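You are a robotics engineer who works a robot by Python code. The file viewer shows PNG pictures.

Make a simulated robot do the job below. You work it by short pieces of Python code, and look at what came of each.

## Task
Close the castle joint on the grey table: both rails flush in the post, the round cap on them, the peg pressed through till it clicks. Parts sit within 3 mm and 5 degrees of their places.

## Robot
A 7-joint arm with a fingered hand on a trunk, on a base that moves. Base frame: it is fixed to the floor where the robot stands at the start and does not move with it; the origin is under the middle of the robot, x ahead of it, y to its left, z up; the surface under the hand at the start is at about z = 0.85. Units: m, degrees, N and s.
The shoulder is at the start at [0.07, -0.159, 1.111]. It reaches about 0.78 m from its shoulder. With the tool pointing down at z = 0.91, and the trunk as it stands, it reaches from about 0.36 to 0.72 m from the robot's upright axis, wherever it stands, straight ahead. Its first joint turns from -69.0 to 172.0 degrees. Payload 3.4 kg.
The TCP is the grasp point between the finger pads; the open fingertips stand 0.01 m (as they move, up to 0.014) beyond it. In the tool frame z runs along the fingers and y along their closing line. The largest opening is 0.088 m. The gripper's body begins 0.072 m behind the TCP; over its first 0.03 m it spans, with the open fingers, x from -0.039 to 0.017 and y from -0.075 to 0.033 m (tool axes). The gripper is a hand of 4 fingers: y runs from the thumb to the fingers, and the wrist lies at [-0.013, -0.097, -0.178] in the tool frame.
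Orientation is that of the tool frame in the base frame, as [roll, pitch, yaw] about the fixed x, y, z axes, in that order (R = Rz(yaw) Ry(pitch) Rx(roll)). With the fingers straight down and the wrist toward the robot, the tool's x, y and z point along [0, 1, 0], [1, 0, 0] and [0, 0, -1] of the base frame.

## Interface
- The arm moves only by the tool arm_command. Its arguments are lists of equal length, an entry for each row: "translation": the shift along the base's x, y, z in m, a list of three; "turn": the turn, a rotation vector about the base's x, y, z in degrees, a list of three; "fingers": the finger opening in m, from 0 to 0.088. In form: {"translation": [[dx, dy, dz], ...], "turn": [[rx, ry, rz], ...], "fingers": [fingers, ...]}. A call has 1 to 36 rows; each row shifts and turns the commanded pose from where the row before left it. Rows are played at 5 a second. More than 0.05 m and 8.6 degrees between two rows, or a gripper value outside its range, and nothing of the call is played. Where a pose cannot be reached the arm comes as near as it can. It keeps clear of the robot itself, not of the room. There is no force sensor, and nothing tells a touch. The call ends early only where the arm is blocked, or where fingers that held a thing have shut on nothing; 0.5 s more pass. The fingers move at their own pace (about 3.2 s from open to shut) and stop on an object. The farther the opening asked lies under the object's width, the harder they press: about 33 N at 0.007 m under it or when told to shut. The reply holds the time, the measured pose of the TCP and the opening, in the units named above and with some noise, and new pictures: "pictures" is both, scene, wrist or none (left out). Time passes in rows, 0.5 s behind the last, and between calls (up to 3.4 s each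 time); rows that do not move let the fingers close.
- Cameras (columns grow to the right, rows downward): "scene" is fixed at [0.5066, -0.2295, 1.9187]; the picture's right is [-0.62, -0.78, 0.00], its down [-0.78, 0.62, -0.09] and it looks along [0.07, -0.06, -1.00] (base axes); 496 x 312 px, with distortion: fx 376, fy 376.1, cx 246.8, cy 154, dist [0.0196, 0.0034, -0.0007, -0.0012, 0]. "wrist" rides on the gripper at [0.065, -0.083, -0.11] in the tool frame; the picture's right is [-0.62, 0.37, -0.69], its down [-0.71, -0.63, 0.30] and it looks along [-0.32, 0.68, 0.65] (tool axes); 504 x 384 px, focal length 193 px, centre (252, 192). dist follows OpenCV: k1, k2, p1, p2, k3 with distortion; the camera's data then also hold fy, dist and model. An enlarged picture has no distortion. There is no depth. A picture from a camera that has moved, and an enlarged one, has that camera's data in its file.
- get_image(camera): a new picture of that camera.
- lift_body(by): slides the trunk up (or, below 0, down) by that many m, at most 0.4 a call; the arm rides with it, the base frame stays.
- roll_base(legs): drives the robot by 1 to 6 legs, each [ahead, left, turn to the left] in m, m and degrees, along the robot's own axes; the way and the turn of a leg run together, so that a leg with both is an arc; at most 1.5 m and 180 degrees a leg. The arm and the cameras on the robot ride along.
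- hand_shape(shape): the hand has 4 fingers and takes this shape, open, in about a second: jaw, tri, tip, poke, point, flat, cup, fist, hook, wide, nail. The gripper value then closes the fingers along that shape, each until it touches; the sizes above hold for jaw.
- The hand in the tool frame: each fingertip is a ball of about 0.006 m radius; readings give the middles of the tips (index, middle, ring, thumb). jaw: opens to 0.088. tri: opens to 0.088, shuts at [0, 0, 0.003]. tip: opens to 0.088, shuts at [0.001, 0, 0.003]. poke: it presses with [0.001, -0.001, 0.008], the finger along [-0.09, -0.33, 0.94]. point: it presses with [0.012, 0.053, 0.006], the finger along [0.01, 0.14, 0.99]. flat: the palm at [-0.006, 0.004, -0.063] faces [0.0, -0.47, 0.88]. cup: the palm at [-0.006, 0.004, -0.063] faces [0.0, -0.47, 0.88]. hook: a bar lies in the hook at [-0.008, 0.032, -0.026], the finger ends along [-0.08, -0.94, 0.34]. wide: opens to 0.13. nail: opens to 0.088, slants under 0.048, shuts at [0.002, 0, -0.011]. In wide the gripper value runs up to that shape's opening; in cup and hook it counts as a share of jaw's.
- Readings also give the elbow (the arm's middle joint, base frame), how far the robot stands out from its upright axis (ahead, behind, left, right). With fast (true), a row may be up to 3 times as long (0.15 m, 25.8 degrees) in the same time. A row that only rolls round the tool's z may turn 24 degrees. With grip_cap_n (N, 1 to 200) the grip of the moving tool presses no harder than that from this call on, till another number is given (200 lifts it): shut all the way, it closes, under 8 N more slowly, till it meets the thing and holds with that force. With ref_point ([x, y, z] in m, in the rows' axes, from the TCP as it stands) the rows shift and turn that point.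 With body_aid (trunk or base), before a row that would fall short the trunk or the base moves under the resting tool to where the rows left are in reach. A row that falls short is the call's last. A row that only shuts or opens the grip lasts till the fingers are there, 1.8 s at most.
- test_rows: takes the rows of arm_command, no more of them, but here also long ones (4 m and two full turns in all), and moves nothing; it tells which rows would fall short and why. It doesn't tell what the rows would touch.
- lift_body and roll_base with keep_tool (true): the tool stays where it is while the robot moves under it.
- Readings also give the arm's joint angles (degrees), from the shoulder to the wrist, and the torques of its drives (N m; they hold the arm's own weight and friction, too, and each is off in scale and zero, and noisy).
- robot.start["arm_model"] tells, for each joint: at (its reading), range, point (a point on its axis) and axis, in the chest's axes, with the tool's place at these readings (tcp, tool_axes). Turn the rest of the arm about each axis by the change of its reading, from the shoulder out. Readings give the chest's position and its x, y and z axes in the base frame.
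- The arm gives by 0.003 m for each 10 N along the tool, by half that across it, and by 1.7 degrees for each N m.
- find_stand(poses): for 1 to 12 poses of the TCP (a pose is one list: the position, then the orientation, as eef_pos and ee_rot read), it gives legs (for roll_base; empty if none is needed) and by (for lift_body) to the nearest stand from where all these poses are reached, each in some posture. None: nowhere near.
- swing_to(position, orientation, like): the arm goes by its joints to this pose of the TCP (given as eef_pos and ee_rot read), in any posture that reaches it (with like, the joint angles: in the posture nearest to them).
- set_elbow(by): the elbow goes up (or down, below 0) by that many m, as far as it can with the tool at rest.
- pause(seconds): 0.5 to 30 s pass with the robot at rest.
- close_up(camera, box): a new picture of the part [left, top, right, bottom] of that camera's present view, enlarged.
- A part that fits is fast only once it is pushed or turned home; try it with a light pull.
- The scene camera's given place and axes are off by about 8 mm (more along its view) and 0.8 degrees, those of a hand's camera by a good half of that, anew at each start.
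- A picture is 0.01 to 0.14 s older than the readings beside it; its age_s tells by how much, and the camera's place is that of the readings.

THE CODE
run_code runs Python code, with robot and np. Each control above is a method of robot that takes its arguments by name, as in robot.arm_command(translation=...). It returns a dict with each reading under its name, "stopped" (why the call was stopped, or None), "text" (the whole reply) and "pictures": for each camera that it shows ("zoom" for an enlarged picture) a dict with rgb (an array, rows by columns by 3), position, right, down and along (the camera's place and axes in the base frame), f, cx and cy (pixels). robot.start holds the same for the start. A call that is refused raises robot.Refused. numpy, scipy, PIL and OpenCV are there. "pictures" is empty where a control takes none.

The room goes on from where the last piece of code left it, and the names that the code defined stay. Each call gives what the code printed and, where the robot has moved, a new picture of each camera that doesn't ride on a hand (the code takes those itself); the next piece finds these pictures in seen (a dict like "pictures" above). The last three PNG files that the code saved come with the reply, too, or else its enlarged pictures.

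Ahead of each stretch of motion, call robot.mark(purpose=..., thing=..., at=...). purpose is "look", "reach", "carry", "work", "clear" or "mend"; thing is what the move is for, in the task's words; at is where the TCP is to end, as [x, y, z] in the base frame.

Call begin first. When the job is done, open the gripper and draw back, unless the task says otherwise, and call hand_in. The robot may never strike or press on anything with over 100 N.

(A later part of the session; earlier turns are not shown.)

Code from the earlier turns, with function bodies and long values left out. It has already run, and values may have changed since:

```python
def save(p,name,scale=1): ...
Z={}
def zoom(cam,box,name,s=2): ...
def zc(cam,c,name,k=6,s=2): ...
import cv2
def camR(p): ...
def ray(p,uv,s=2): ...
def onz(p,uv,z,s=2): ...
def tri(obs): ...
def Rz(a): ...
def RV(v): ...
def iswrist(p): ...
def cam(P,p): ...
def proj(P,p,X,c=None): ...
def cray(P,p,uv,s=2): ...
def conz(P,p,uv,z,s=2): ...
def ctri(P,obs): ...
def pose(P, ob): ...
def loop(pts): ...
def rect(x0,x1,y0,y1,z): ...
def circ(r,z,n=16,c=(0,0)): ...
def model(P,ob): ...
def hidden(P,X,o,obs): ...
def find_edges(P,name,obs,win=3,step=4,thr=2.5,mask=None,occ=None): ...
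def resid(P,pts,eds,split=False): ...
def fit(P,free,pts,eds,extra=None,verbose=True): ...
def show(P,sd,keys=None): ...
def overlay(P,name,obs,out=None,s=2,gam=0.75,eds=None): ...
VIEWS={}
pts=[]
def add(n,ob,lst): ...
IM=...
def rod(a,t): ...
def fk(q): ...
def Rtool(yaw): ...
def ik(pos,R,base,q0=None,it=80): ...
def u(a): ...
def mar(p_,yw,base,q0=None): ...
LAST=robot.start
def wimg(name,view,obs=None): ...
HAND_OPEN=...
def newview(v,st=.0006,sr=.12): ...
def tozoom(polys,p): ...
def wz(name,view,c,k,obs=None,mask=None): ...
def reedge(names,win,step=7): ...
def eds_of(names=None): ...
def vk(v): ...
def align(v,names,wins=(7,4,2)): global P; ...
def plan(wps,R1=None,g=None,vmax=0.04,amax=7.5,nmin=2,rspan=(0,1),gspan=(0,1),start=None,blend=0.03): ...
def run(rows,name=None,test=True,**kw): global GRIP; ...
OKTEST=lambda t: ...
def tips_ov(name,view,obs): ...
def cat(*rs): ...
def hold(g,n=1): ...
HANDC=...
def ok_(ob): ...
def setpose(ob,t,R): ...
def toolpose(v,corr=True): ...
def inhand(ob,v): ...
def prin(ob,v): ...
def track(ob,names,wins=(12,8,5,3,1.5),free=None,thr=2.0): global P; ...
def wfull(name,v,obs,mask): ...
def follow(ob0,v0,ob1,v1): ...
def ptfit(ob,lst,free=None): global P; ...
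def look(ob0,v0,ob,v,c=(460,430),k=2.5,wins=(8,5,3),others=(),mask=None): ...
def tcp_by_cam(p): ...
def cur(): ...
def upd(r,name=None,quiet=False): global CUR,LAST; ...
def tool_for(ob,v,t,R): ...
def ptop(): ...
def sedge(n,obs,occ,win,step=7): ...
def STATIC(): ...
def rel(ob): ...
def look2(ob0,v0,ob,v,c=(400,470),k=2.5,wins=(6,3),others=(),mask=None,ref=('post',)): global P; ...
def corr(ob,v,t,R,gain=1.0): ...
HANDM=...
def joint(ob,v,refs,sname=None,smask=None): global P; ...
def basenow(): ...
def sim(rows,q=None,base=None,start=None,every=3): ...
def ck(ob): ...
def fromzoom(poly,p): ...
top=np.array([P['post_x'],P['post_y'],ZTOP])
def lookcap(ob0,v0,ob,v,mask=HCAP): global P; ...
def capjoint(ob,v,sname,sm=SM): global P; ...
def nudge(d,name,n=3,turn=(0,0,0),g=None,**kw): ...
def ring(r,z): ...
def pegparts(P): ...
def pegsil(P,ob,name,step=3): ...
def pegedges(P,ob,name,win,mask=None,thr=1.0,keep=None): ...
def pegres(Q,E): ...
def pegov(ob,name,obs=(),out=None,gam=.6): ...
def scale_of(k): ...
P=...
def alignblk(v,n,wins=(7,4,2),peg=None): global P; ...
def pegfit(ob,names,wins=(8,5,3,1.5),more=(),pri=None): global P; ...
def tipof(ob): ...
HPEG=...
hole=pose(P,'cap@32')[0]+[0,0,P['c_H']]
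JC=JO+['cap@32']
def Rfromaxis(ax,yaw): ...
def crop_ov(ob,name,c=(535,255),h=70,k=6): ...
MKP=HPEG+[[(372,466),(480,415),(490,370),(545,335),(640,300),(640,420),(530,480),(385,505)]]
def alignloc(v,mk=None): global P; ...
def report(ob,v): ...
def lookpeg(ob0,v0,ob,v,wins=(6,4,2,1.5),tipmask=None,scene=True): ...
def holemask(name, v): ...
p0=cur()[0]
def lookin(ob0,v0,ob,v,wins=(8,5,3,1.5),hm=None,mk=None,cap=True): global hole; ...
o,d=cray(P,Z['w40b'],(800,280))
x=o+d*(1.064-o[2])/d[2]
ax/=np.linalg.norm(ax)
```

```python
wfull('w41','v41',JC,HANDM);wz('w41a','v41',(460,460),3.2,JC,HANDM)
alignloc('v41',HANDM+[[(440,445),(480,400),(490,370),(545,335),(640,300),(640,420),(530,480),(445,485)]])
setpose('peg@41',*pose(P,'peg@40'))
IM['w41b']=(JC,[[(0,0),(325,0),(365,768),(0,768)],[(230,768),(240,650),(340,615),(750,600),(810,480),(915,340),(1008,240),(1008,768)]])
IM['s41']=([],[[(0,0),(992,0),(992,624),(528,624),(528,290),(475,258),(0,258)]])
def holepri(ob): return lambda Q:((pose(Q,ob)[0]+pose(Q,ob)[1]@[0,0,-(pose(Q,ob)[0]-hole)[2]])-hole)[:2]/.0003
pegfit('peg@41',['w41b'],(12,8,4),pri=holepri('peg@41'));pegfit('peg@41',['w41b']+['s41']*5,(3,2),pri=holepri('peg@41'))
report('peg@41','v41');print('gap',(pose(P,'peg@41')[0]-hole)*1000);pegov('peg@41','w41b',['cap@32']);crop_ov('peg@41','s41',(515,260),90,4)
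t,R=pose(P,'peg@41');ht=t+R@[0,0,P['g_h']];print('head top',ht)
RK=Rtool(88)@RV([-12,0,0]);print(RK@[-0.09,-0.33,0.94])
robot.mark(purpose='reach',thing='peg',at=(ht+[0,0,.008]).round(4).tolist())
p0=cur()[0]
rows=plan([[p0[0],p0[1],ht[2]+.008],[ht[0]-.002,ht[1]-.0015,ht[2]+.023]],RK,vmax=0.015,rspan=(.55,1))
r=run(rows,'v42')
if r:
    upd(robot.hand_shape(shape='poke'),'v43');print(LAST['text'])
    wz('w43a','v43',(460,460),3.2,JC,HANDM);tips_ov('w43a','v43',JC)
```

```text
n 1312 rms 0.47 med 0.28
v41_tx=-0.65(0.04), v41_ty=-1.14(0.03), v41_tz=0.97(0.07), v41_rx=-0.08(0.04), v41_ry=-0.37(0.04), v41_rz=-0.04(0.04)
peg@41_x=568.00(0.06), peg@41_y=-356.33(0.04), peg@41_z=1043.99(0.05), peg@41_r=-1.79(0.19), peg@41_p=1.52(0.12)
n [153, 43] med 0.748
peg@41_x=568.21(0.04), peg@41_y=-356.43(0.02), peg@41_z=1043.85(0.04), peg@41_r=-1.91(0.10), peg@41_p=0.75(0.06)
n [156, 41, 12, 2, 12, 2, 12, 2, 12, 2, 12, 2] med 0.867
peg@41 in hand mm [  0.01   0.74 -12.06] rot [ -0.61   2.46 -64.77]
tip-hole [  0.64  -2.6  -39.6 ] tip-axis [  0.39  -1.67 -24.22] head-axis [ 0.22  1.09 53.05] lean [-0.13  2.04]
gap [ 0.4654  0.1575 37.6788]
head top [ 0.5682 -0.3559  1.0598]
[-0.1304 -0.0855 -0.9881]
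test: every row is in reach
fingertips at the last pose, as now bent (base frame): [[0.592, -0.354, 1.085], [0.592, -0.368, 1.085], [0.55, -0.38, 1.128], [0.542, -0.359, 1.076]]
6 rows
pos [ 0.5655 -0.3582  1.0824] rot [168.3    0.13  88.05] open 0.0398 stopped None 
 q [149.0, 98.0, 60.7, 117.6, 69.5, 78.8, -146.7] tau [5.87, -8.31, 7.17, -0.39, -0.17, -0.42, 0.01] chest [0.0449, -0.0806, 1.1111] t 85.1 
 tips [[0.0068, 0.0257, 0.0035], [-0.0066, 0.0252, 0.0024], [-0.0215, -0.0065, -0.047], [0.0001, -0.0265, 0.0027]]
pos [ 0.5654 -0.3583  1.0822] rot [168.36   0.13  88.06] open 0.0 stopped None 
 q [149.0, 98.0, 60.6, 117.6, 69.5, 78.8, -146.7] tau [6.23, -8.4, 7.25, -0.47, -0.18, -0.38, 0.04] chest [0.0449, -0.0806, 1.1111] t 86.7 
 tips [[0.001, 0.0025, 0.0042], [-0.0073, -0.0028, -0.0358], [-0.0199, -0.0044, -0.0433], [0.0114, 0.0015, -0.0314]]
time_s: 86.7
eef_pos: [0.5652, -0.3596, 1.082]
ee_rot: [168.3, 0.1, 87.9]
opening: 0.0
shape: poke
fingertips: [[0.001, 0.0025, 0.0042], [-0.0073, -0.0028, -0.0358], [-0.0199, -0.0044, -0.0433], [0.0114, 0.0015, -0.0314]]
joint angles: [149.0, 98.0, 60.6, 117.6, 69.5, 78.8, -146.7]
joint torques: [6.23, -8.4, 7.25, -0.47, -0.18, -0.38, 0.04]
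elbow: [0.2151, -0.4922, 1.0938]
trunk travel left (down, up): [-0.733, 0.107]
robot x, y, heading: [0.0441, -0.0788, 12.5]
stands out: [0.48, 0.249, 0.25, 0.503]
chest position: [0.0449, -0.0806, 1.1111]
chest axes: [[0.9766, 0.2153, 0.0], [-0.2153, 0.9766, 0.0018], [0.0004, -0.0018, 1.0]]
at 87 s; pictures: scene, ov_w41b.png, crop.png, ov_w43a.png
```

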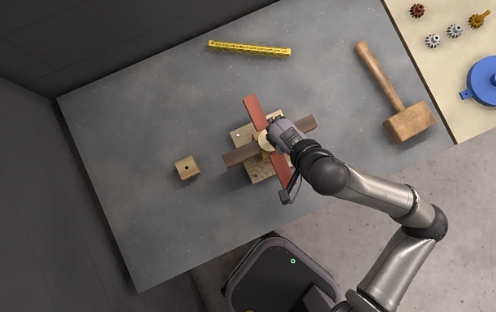

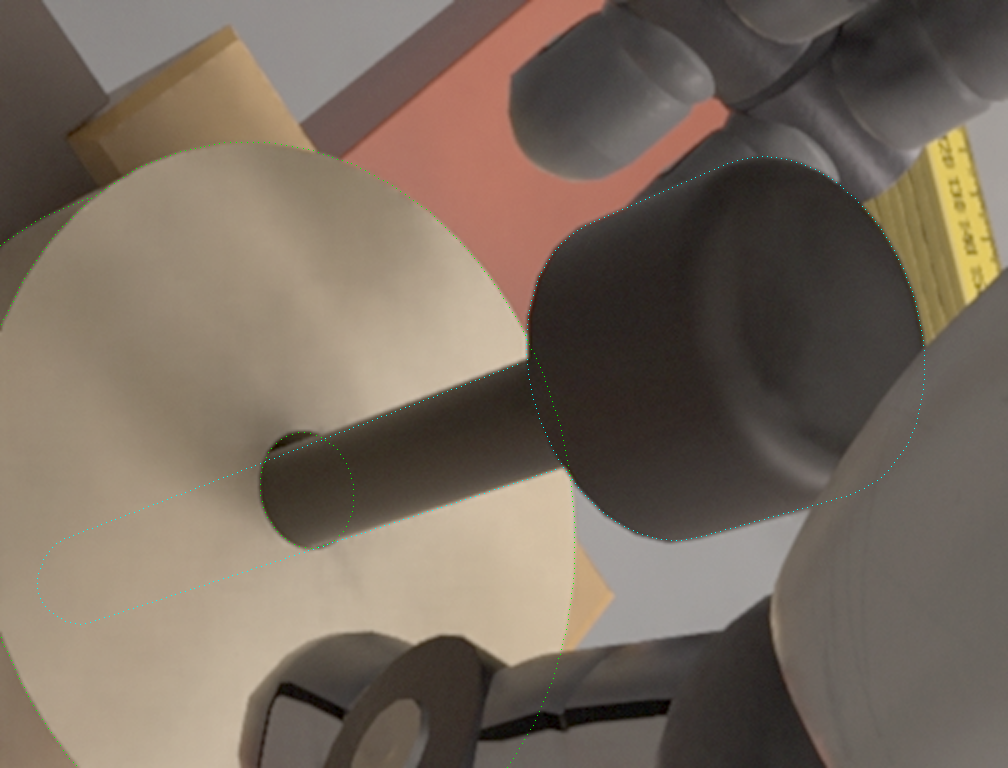

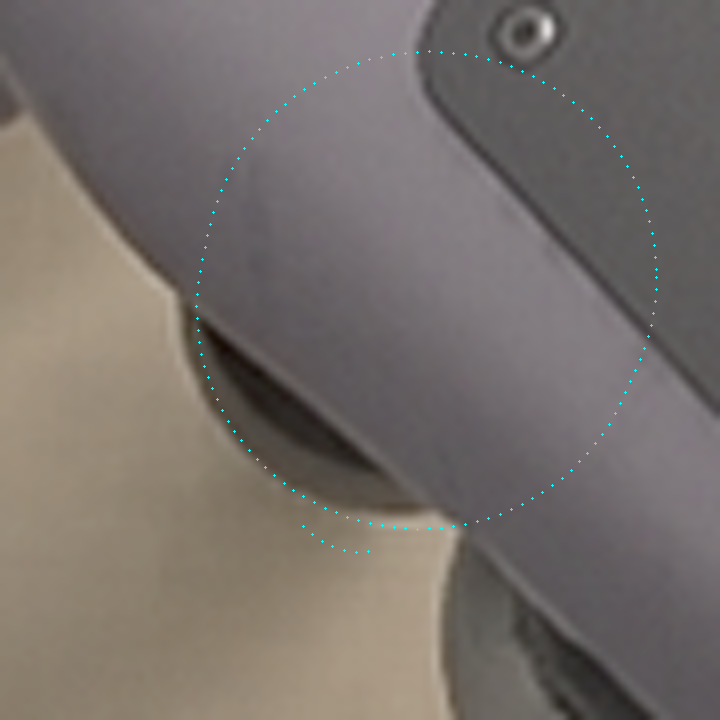

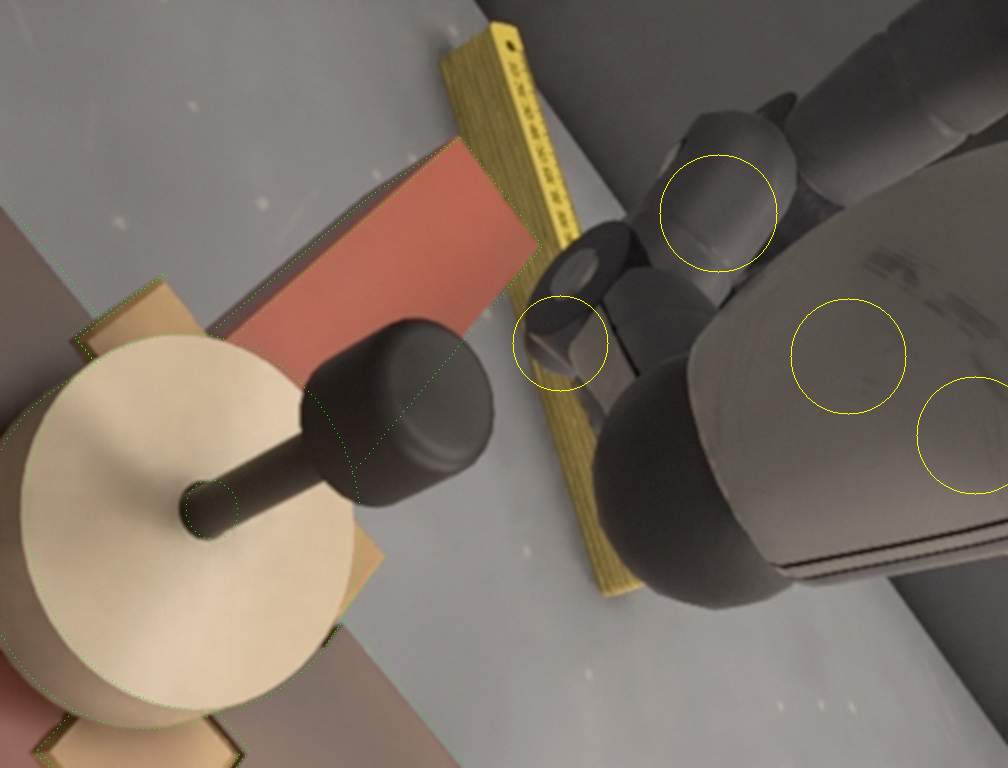

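```python
robot.mark(purpose='work',thing='peg',at=[0.565,-0.358,1.03])
GRIP=0.088
rows=plan([cur()[0]+[-.0003,0.0003,-.022]],vmax=0.004)
try: r=run(rows,'v44',test=False,grip_cap_n=200)
except robot.Refused as e:
    print(e);GRIP=0.0;rows['fingers']=[0.0]*len(rows['fingers']);r=run(rows,'v44',test=False,grip_cap_n=200)
HPOKE=[fromzoom([(515,340),(545,240),(620,210),(690,110),(900,0),(1008,0),(1008,600),(700,625),(590,540),(580,430)],Z['w43a']),HANDC[0][2:11]+[(535,480),(560,425)]]
def lookpress(v,gap0):
    global hole,P
    ob='peg@'+v[1:];n='w'+v[1:];s='s'+v[1:];wfull(n,v,JC,HPOKE);wz(n+'a',v,(430,470),3.2,JC,HPOKE);wz(n+'b',v,(440,465),5.5,JC,HPOKE)
    Z[s]=robot.close_up(camera='scene',box=[268-496/12,143-26,268+496/12,143+26])['pictures']['zoom']
    IM[s]=(['cap@32'],[[(340,0),(340,190),(420,190),(520,380),(520,624),(992,624),(992,0)]]);track('cap@32',[s],(4,2,1.5),free=['cap@32_x','cap@32_y'])
    hole=pose(P,'cap@32')[0]+[0,0,P['c_H']];print('cap hole - axis',((hole-top)*1000).round(2))
    setpose(ob,hole+[0,0,gap0],Rz(25))
    t,R=pose(P,ob);U=np.concatenate([proj(P,Z[n],X@R.T+t) for X in(pegparts(P)[0]*[1.25,1.25,1],)])*2;hm=[cv2.convexHull(U.astype(np.float32))[:,0].tolist()]
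    alignloc(v,HPOKE+hm);p,Rt=toolpose(v);tip=p+Rt@np.array(VIEWS[v]['r']['fingertips'][0]);print('finger ball - axis',((tip-top)*1000).round(1),'tcp',p)
    pegov(ob,n+'b',['cap@32']);pegov(ob,s,['cap@32'],gam=.8)
lookpress('v44',cur()[0][2]-0.0096-0.016-hole[2])
```

```text
8 rows
pos [ 0.5654 -0.3597  1.0662] rot [167.75   0.1   87.99] open 0.0 stopped None 
 q [147.8, 100.5, 59.4, 119.3, 67.2, 76.7, -146.5] tau [2.22, -6.73, 3.55, 0.14, 0.19, 0.29, -0.07] chest [0.045, -0.0794, 1.1126] t 88.6 
 tips [[0.0015, 0.0009, 0.0025], [-0.0075, -0.0032, -0.0404], [-0.0208, -0.0051, -0.0458], [0.0048, -0.0016, -0.034]]
n 50 rms 0.278 med 0.076
cap@32_x=568.51(0.11), cap@32_y=-356.43(0.07)
cap hole - axis [ 0.51  1.09 15.37]
n 1478 rms 0.44 med 0.27
v44_tx=-0.53(0.05), v44_ty=1.02(0.05), v44_tz=0.44(0.05), v44_rx=0.02(0.04), v44_ry=-0.02(0.04), v44_rz=0.16(0.04)
finger ball - axis [-1.7  0.3 73.6] tcp [ 0.5649 -0.3587  1.0666]
at 89 s; pictures: scene, ov_w44b.png, ov_s44.png
```

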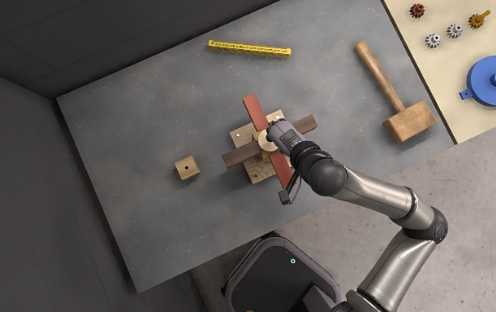

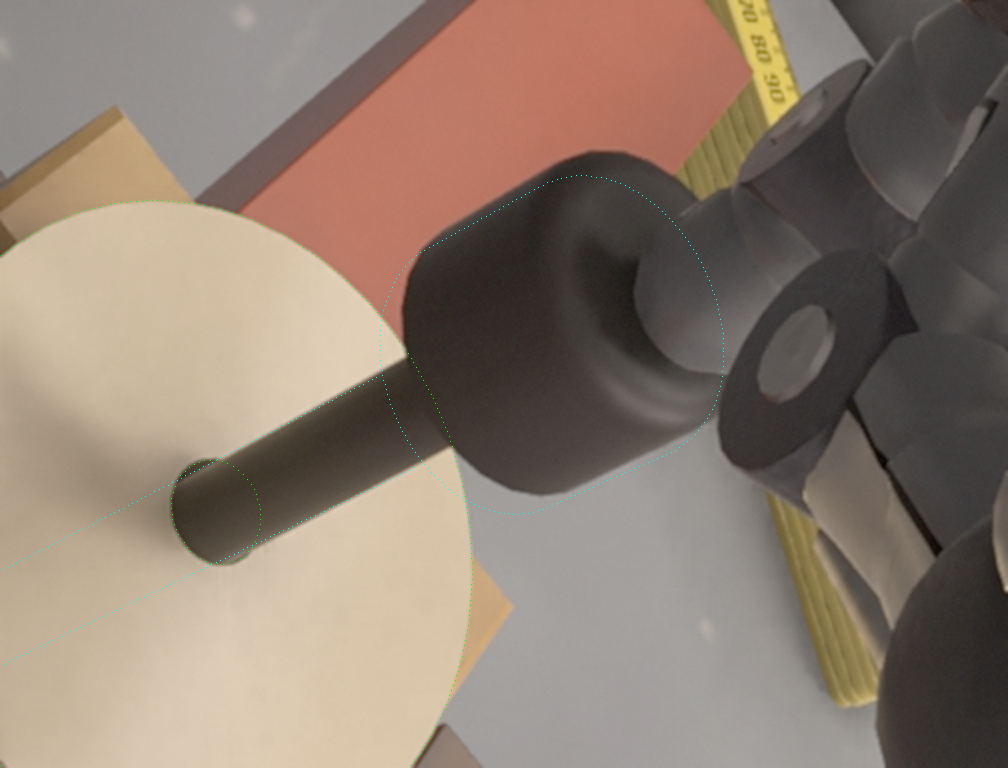

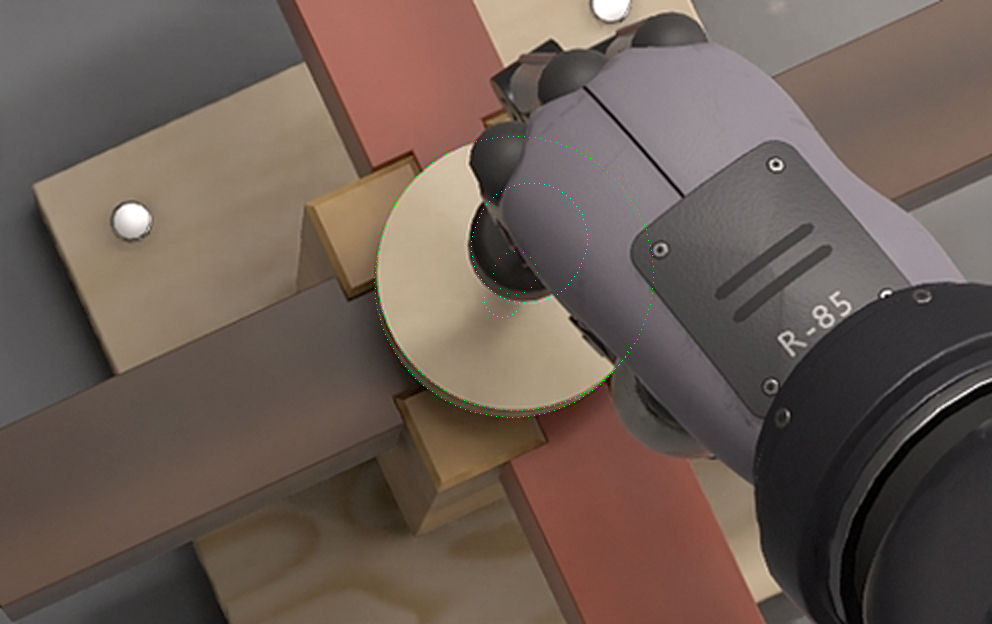

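```python
def force(v,refs):
    r=VIEWS[v]['r'];t,R,ps,ax=fk(r['joint angles']);J=np.cross(ax,t-ps);Ca=np.array(r['chest axes']).T;J=J@Ca.T
    d=np.array(r['joint torques'])-np.mean([VIEWS[k]['r']['joint torques'] for k in refs],0);w=1/np.array([.5,.5,.5,.4,.15,.15,.1])
    F=np.linalg.lstsq(-J*w[:,None],d*w,rcond=None)[0];fz=np.linalg.lstsq(-J[:,2:]*w[:,None],d*w,rcond=None)[0];print('force on hand',F.round(1),'z only',fz.round(1))
force('v44',['v42','v43'])
setpose('peg@44',hole+[0,0,.0376],Rz(25))
IM['w44b']=(JC,[[(0,0),(240,0),(280,768),(0,768)],[(620,300),(680,190),(1008,0),(1008,768),(800,768),(705,430)]])
IM['s44']=([],[[(0,0),(992,0),(992,624),(548,624),(548,290),(490,205),(0,205)]])
for w in(6,3,2):
    E=pegedges(P,'peg@44','w44b',w,IM['w44b'][1])+[e for e in pegedges(P,'peg@44','s44',min(w,3),IM['s44'][1]) if e[2]==0]*4
    P,sd=fit(P,ck('peg@44'),pts[:1],[],extra=lambda Q:np.r_[pegres(Q,E),holepri('peg@44')(Q)],verbose=False)
show(P,sd);report('peg@44','v44');print('gap',(pose(P,'peg@44')[0]-hole)*1000);pegov('peg@44','w44b',['cap@32']);crop_ov('peg@44','s44',(515,260),90,4)
# rails, by the scene camera
zc('scene',(270,140),'s44w',3)
for ob in('dark@13','red@19'):
    setpose(ob.split('@')[0]+'@44',*pose(P,ob));o=ob.split('@')[0]+'@44'
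    for w in(2,1.5):
        e=find_edges(P,'s44',[o],win=w,step=3,mask=[[(460,110),(680,0),(992,260),(992,624),(620,624),(560,330)]],occ=['post','cap@32'])+find_edges(P,'s32',[o],win=w,step=3,occ=['post','cap@32'])
        P,sd=fit(P,[o+'_x',o+'_y',o+'_a'],[],e,verbose=False)
    t,R=pose(P,o);print(o,'hole at top',((t+R@[0,0,.033]-top)*1000).round(2),sd)
```

```text
force on hand [-2.4 -0.7  9.5] z only [8.2]
peg@44_x=568.81(0.03), peg@44_y=-355.94(0.02), peg@44_z=1043.62(0.05), peg@44_r=-0.79(0.23), peg@44_p=0.69(0.15)
peg@44 in hand mm [ 2.88 -1.11 23.3 ] rot [ 10.72   7.74 -62.78]
tip-hole [ -0.1   -0.87 -39.85] tip-axis [  0.42   0.22 -24.48] head-axis [ 0.81  1.58 52.83] lean [0.29 1.  ]
gap [ 0.2975  0.49   37.4562]
s44w (312, 496, 3) 1127.0 178.4 197.6
dark@44 hole at top [ -0.09   0.13 -16.08] {'dark@44_x': np.float64(2.7592343427897665e-05), 'dark@44_y': np.float64(8.468837935004422e-05), 'dark@44_a': np.float64(0.01435782438710724)}
red@44 hole at top [ 0.31 -0.14 -2.51] {'red@44_x': np.float64(7.515847466880899e-05), 'red@44_y': np.float64(3.531118707578292e-05), 'red@44_a': np.float64(0.03394625763079487)}
at 89 s; pictures: ov_w44b.png, crop.png, s44w.png
```

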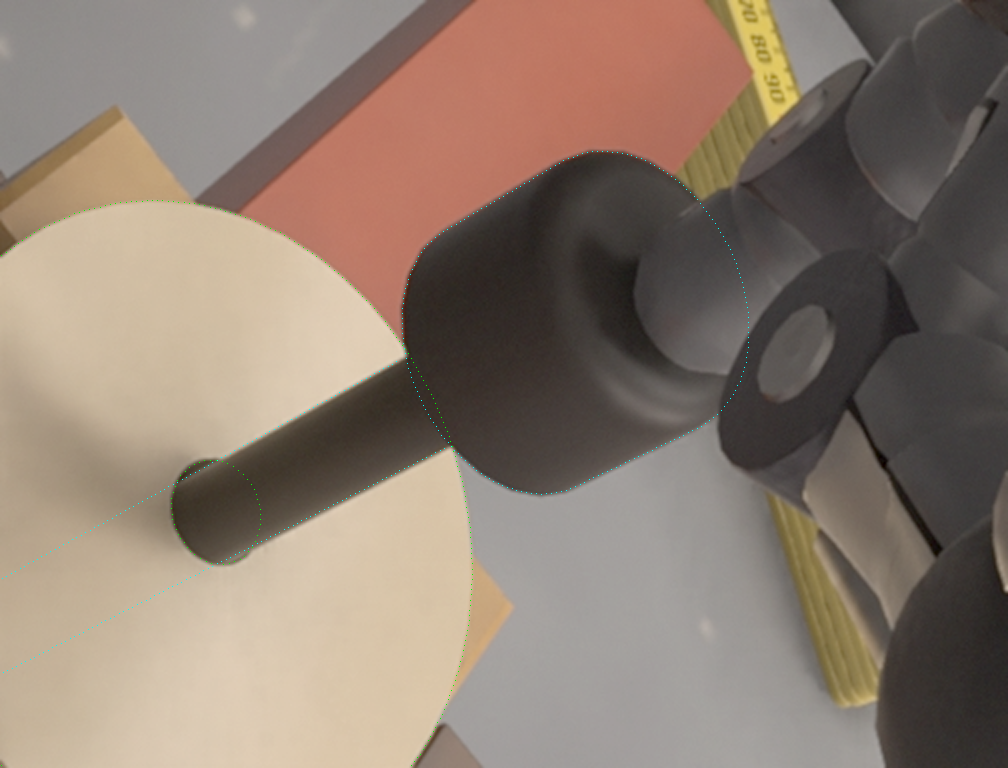

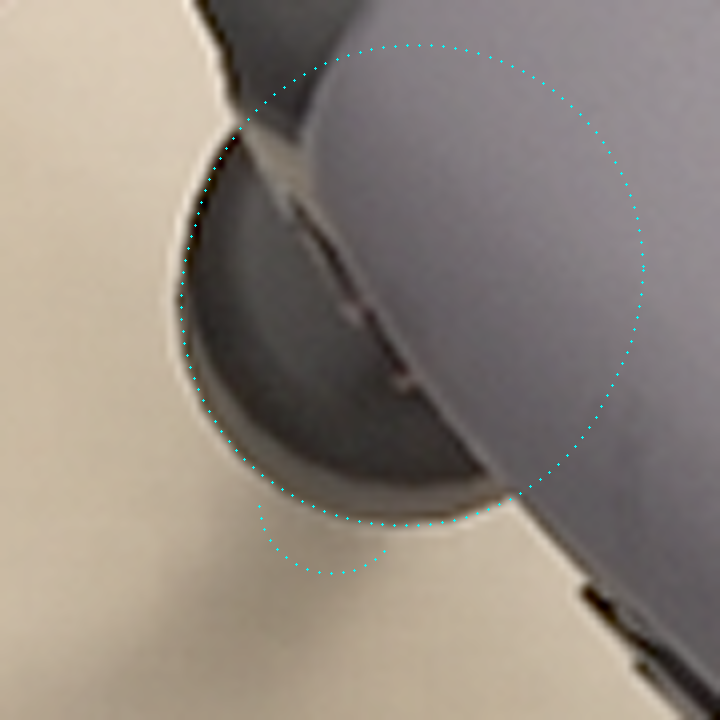

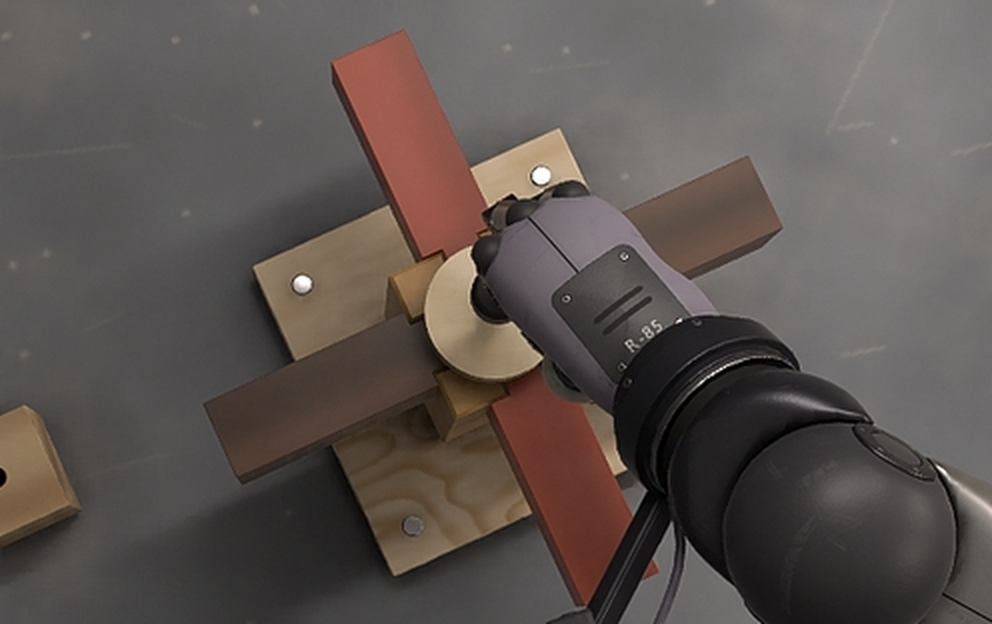

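```python
CMDZ=1.0822-0.022
r=run(plan([cur()[0]+[0.001,0.0003,-.012]],vmax=0.003),'v45',test=False);CMDZ-=.012
force('v45',['v42','v43']);print('give',cur()[0][2]-CMDZ)
lookpress('v45',cur()[0][2]-0.0226-hole[2]);print('gap guess',(pose(P,'peg@45')[0]-hole)[2])
```

```text
7 rows
pos [ 0.5659 -0.358   1.0557] rot [167.54  -0.07  87.97] open 0.0 stopped None 
 q [146.9, 101.4, 58.4, 120.0, 65.9, 75.2, -146.0] tau [0.5, -5.98, 1.48, 0.19, 0.43, 0.54, -0.06] chest [0.0446, -0.0794, 1.1125] t 90.5 
 tips [[0.0023, -0.0012, 0.002], [-0.0075, -0.0032, -0.0404], [-0.0208, -0.0051, -0.0458], [0.0052, -0.0027, -0.0355]]
force on hand [-4.3 -1.5 14.5] z only [12.2]
give 0.007470398665235134
n 51 rms 0.268 med 0.101
cap@32_x=568.34(0.10), cap@32_y=-356.14(0.07)
cap hole - axis [ 0.34  1.37 15.37]
n 1627 rms 0.458 med 0.27
v45_tx=-0.22(0.03), v45_ty=0.32(0.03), v45_tz=0.52(0.04), v45_rx=-0.07(0.03), v45_ry=-0.12(0.03), v45_rz=0.21(0.04)
finger ball - axis [-3.   2.2 63.2] tcp [ 0.5657 -0.3576  1.0562]
gap guess 0.026903217748195374
at 90 s; pictures: scene, ov_w45b.png, ov_s45.png
```

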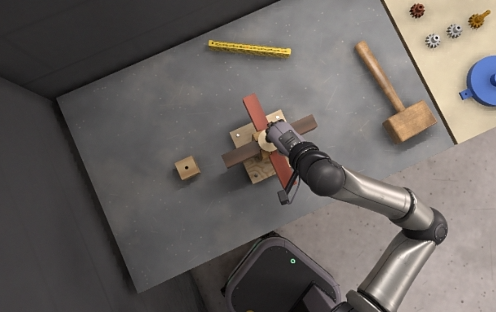

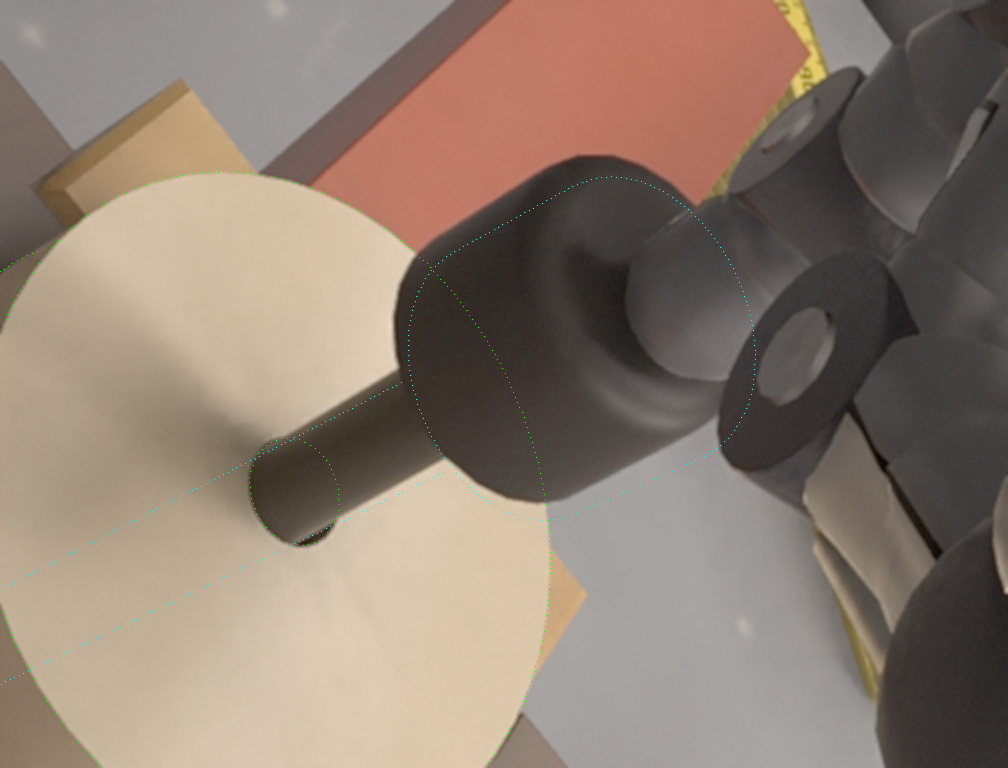

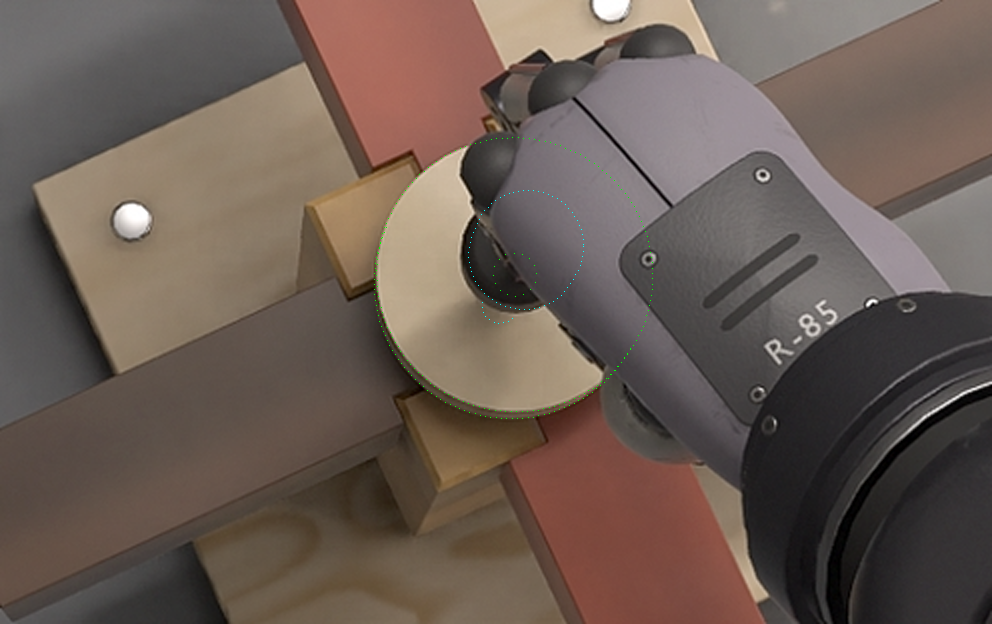

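```python
p0=cur()[0]
r=run(plan([p0+[-.0003,-.002,-.006],p0+[-.0003,-.002,-.029]],vmax=0.0035),'v46',test=False);CMDZ-=.029
force('v46',['v42','v43']);print('give',cur()[0][2]-CMDZ)
lookpress('v46',max(0,cur()[0][2]-0.0226-hole[2]));print('gap guess',(pose(P,'peg@46')[0]-hole)[2])
```

```text
11 rows
pos [ 0.5639 -0.3603  1.028 ] rot [167.55  -0.11  87.97] open 0.0 stopped None 
 q [144.8, 104.7, 56.4, 121.7, 62.6, 71.9, -146.0] tau [-0.24, -5.97, 0.67, -0.3, 0.52, 0.88, -0.12] chest [0.0446, -0.0792, 1.1117] t 93.3 
 tips [[0.0017, -0.0017, 0.0019], [-0.0075, -0.0032, -0.0404], [-0.0208, -0.0051, -0.0458], [0.0052, -0.0027, -0.0355]]
force on hand [-3.9 -1.2 16.5] z only [14.3]
give 0.008809083803245965
n 51 rms 0.307 med 0.09
cap@32_x=568.76(0.11), cap@32_y=-357.35(0.07)
cap hole - axis [ 0.77  0.17 15.37]
n 2153 rms 0.594 med 0.404
v46_tx=1.16(0.02), v46_ty=0.21(0.02), v46_tz=0.17(0.03), v46_rx=-0.21(0.03), v46_ry=-0.44(0.03), v46_rz=0.28(0.03)
finger ball - axis [-4.1 -0.8 35.2] tcp [ 0.565  -0.3601  1.0282]
gap guess 0.0
at 93 s; pictures: scene, ov_w46b.png, ov_s46.png
```

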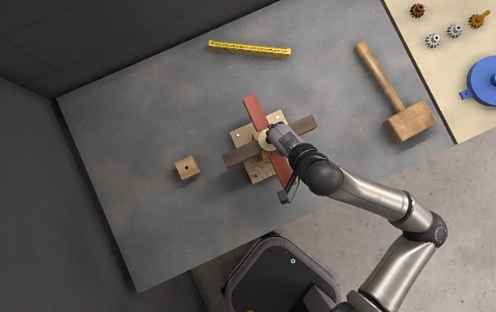

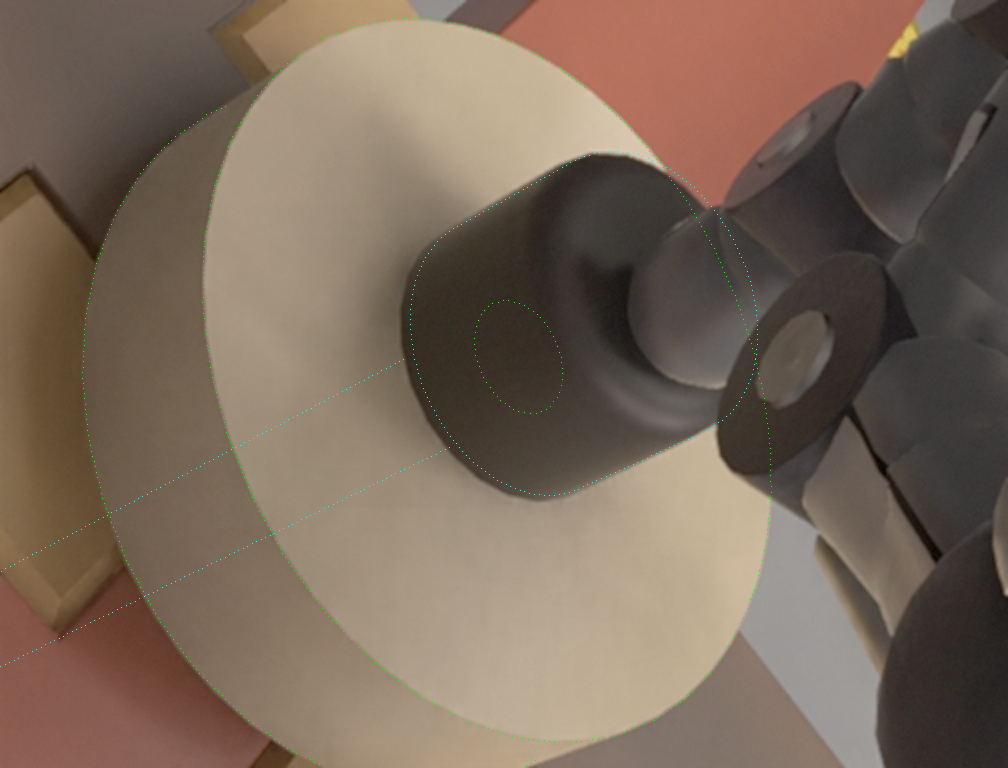

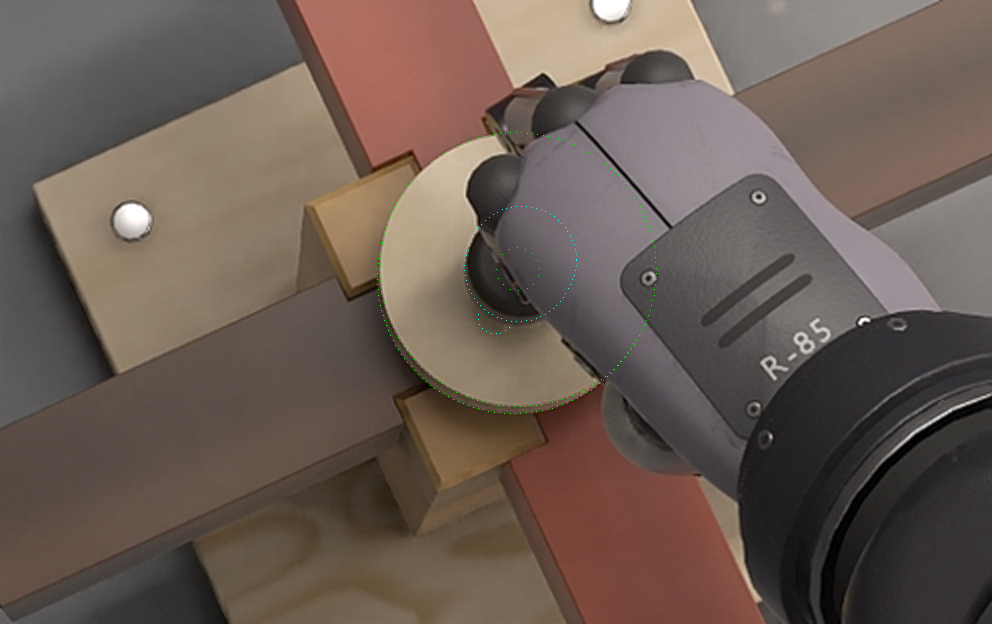

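```python
p0=cur()[0]
r=run(plan([p0+[.0012,0.0003,-.007]],vmax=0.003),'v47',test=False);CMDZ-=.007
force('v47',['v42','v43']);print('give',cur()[0][2]-CMDZ)
lookpress('v47',0)
```

```text
4 rows
pos [ 0.5652 -0.3598  1.027 ] rot [166.92  -0.06  87.98] open 0.0 stopped None 
 q [144.7, 104.7, 56.1, 121.6, 62.1, 71.1, -145.8] tau [-5.43, -5.15, -5.81, -0.61, 1.55, 1.62, -0.21] chest [0.0424, -0.0782, 1.1115] t 94.5 
 tips [[0.0018, -0.0009, 0.0019], [-0.0075, -0.0032, -0.0404], [-0.0208, -0.0051, -0.0458], [0.0052, -0.0027, -0.0355]]
force on hand [-10.3  -4.5  31.9] z only [26.1]
give 0.01481949094688706
n 50 rms 0.293 med 0.091
cap@32_x=568.78(0.11), cap@32_y=-357.36(0.07)
cap hole - axis [ 0.78  0.16 15.37]
n 2153 rms 0.6 med 0.385
v47_tx=-0.57(0.02), v47_ty=-0.14(0.02), v47_tz=1.54(0.03), v47_rx=-0.08(0.03), v47_ry=-0.41(0.03), v47_rz=0.23(0.03)
finger ball - axis [-3.8 -0.6 35.7] tcp [ 0.5646 -0.3599  1.0286]
at 95 s; pictures: scene, ov_w47b.png, ov_s47.png
```

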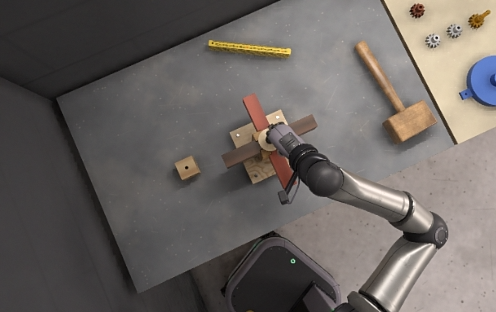

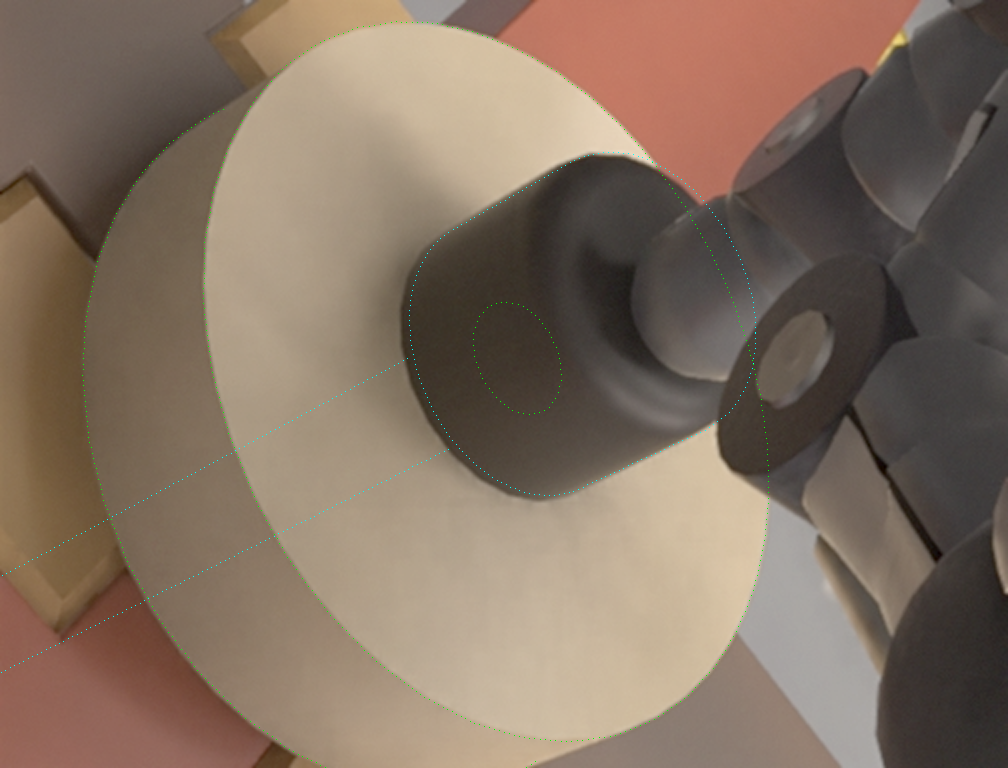

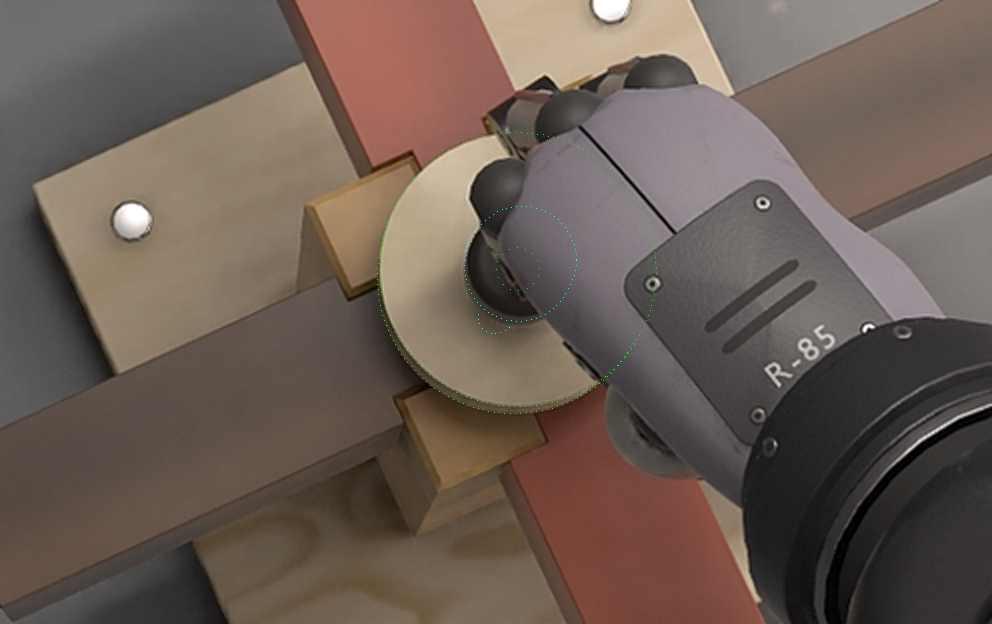

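```python
cp=np.array([0.567,-0.3594,CMDZ]);cR=VIEWS['v43']['R']
gp=np.array([top[0]+.0002,top[1],hole[2]+0.012])
robot.mark(purpose='reach',thing='peg',at=gp.round(4).tolist())
RQ=Rtool(88)@RV([-1.5,0,0])
rows=plan([[cp[0],cp[1],1.034],[gp[0],gp[1],1.046]],RQ,vmax=0.012,rspan=(.55,1),start=(cp,cR))
r=run(rows,'v48',test=False)
upd(robot.hand_shape(shape='tri'),'v49');GRIP=0.088
def lookend(v,mask):
    global hole,P
    ob='peg@'+v[1:];n='w'+v[1:];wfull(n,v,JC,mask);wz(n+'a',v,(430,470),3.2,JC,mask);wz(n+'b',v,(450,455),5.0,JC,mask)
    setpose(ob,hole,Rz(25));t,R=pose(P,ob);U=proj(P,Z[n],(pegparts(P)[0]*[1.25,1.25,1])@R.T+t)*2;hm=[cv2.convexHull(U.astype(np.float32))[:,0].tolist()]
    alignloc(v,mask+hm)
    for w in(6,3,2):
        E=[e for e in pegedges(P,ob,n+'b',w,IM[n+'b'][1]) if e[2]==0]
        P,sd=fit(P,[ob+'_x',ob+'_y',ob+'_z'],pts[:1],[],extra=lambda Q:pegres(Q,E),verbose=False)
    print('peg - cap hole',((pose(P,ob)[0]-hole)*1000).round(2),'peg - axis',((pose(P,ob)[0]-top)*1000).round(2));prin(ob,v);pegov(ob,n+'b',['cap@32'])
lookend('v49',HAND_OPEN)
```

```text
5 rows
pos [ 0.569  -0.3589  1.0482] rot [178.07   0.04  88.05] open 0.0 stopped None 
 q [146.2, 93.6, 57.0, 112.1, 74.6, 79.8, -147.3] tau [6.18, -8.82, 7.2, -0.57, -0.27, -0.28, 0.02] chest [0.0454, -0.0796, 1.1116] t 96.1 
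 tips [[0.0019, 0.0019, 0.0027], [-0.0075, -0.0032, -0.0404], [-0.0208, -0.0051, -0.0458], [0.0052, -0.0027, -0.0355]]
pos [ 0.5694 -0.3585  1.0467] rot [178.23   0.04  87.97] open 0.0821 stopped None 
 q [146.1, 93.5, 56.9, 112.1, 74.5, 79.8, -147.3] tau [7.23, -8.22, 7.55, -0.43, -0.23, -0.45, 0.0] chest [0.0455, -0.0795, 1.1117] t 97.0 
 tips [[0.0058, 0.0465, 0.0029], [-0.0076, 0.0447, 0.0036], [-0.0208, -0.0051, -0.0458], [-0.0002, -0.0478, 0.0019]]
n 1922 rms 0.397 med 0.22
v49_tx=-0.85(0.03), v49_ty=0.35(0.03), v49_tz=1.17(0.05), v49_rx=-0.18(0.03), v49_ry=-0.29(0.04), v49_rz=0.17(0.04)
peg - cap hole [-0.72  0.53  0.01] peg - axis [ 0.06  0.69 15.39]
peg@49 in hand mm [ 1.42 -2.03 41.59] rot [  1.96   0.95 -63.14]
at 97 s; pictures: scene, ov_w49b.png
```

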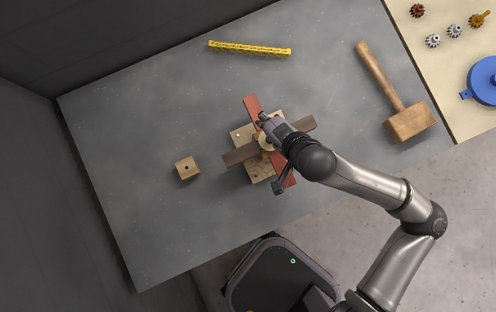

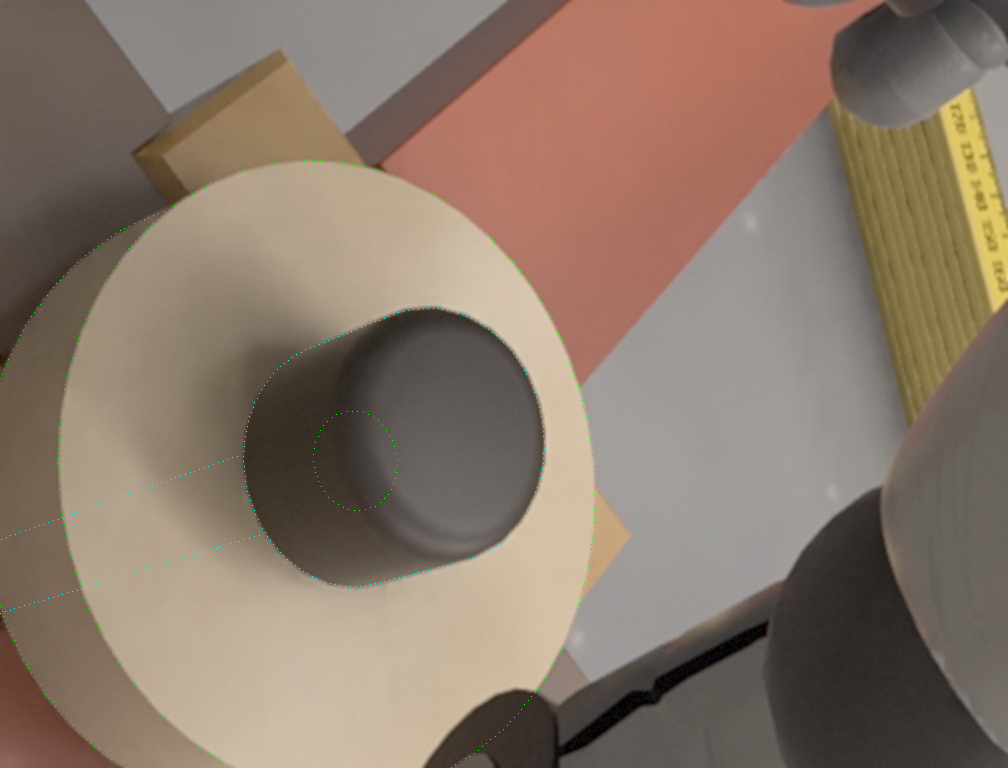

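```python
d=gp-toolpose('v49')[0];d[:2]*=0.6;d[2]+=0.001;print(d)
rows=cat(plan([cur()[0]+d],None,0.032,vmax=0.005),hold(0.0),hold(0.0))
r=run(rows,'v50',test=False,grip_cap_n=6)
lookend('v50',HPEG)
if r['opening']<0.024:
    robot.mark(purpose='work',thing='peg',at=(cur()[0]+[0,0,.004]).round(4).tolist())
    nudge([0,0,4],'v51');force('v51',['v50','v49']);lookend('v51',HPEG)
```

```text
[-0.0002  0.0004 -0.0287]
10 rows
pos [ 0.5694 -0.3576  1.0186] rot [178.17   0.06  88.1 ] open 0.0142 stopped None 
 q [144.1, 95.9, 54.7, 113.9, 71.6, 76.5, -146.5] tau [7.11, -7.97, 7.69, 0.2, -0.24, -0.47, 0.02] chest [0.0453, -0.0795, 1.1117] t 100.9 
 tips [[0.0068, 0.0108, 0.0039], [-0.0069, 0.0107, 0.0035], [-0.0211, -0.0056, -0.0512], [-0.0002, -0.017, 0.0025]]
n 1943 rms 0.497 med 0.329
v50_tx=-0.22(0.03), v50_ty=-0.18(0.02), v50_tz=1.02(0.05), v50_rx=-0.29(0.03), v50_ry=-0.45(0.03), v50_rz=0.26(0.03)
peg - cap hole [-1.21  0.65  0.7 ] peg - axis [-0.43  0.81 16.07]
peg@50 in hand mm [ 1.13 -2.1  12.65] rot [  2.23   0.96 -63.36]
3 rows
pos [ 0.5697 -0.359   1.0214] rot [178.19   0.12  88.06] open 0.0143 stopped None 
 q [144.3, 95.7, 54.9, 113.8, 71.8, 76.8, -146.5] tau [8.69, -9.48, 9.83, 0.06, -0.29, -0.68, 0.09] chest [0.0459, -0.0798, 1.1116] t 102.1 
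 tips [[0.007, 0.0106, 0.0032], [-0.0069, 0.0107, 0.0035], [-0.0221, -0.0039, -0.0541], [0.0008, -0.0165, 0.0034]]
force on hand [ 1.7 -0.2 -5.4] z only [-4.4]
n 1934 rms 0.482 med 0.319
v51_tx=-0.26(0.03), v51_ty=1.02(0.02), v51_tz=0.56(0.05), v51_rx=-0.22(0.03), v51_ry=-0.42(0.03), v51_rz=0.28(0.03)
peg - cap hole [-1.09  0.31  0.5 ] peg - axis [-0.31  0.47 15.87]
peg@51 in hand mm [ 0.98 -2.34 15.22] rot [  2.19   0.94 -63.33]
at 102 s; pictures: scene, ov_w50b.png, ov_w51b.png
```

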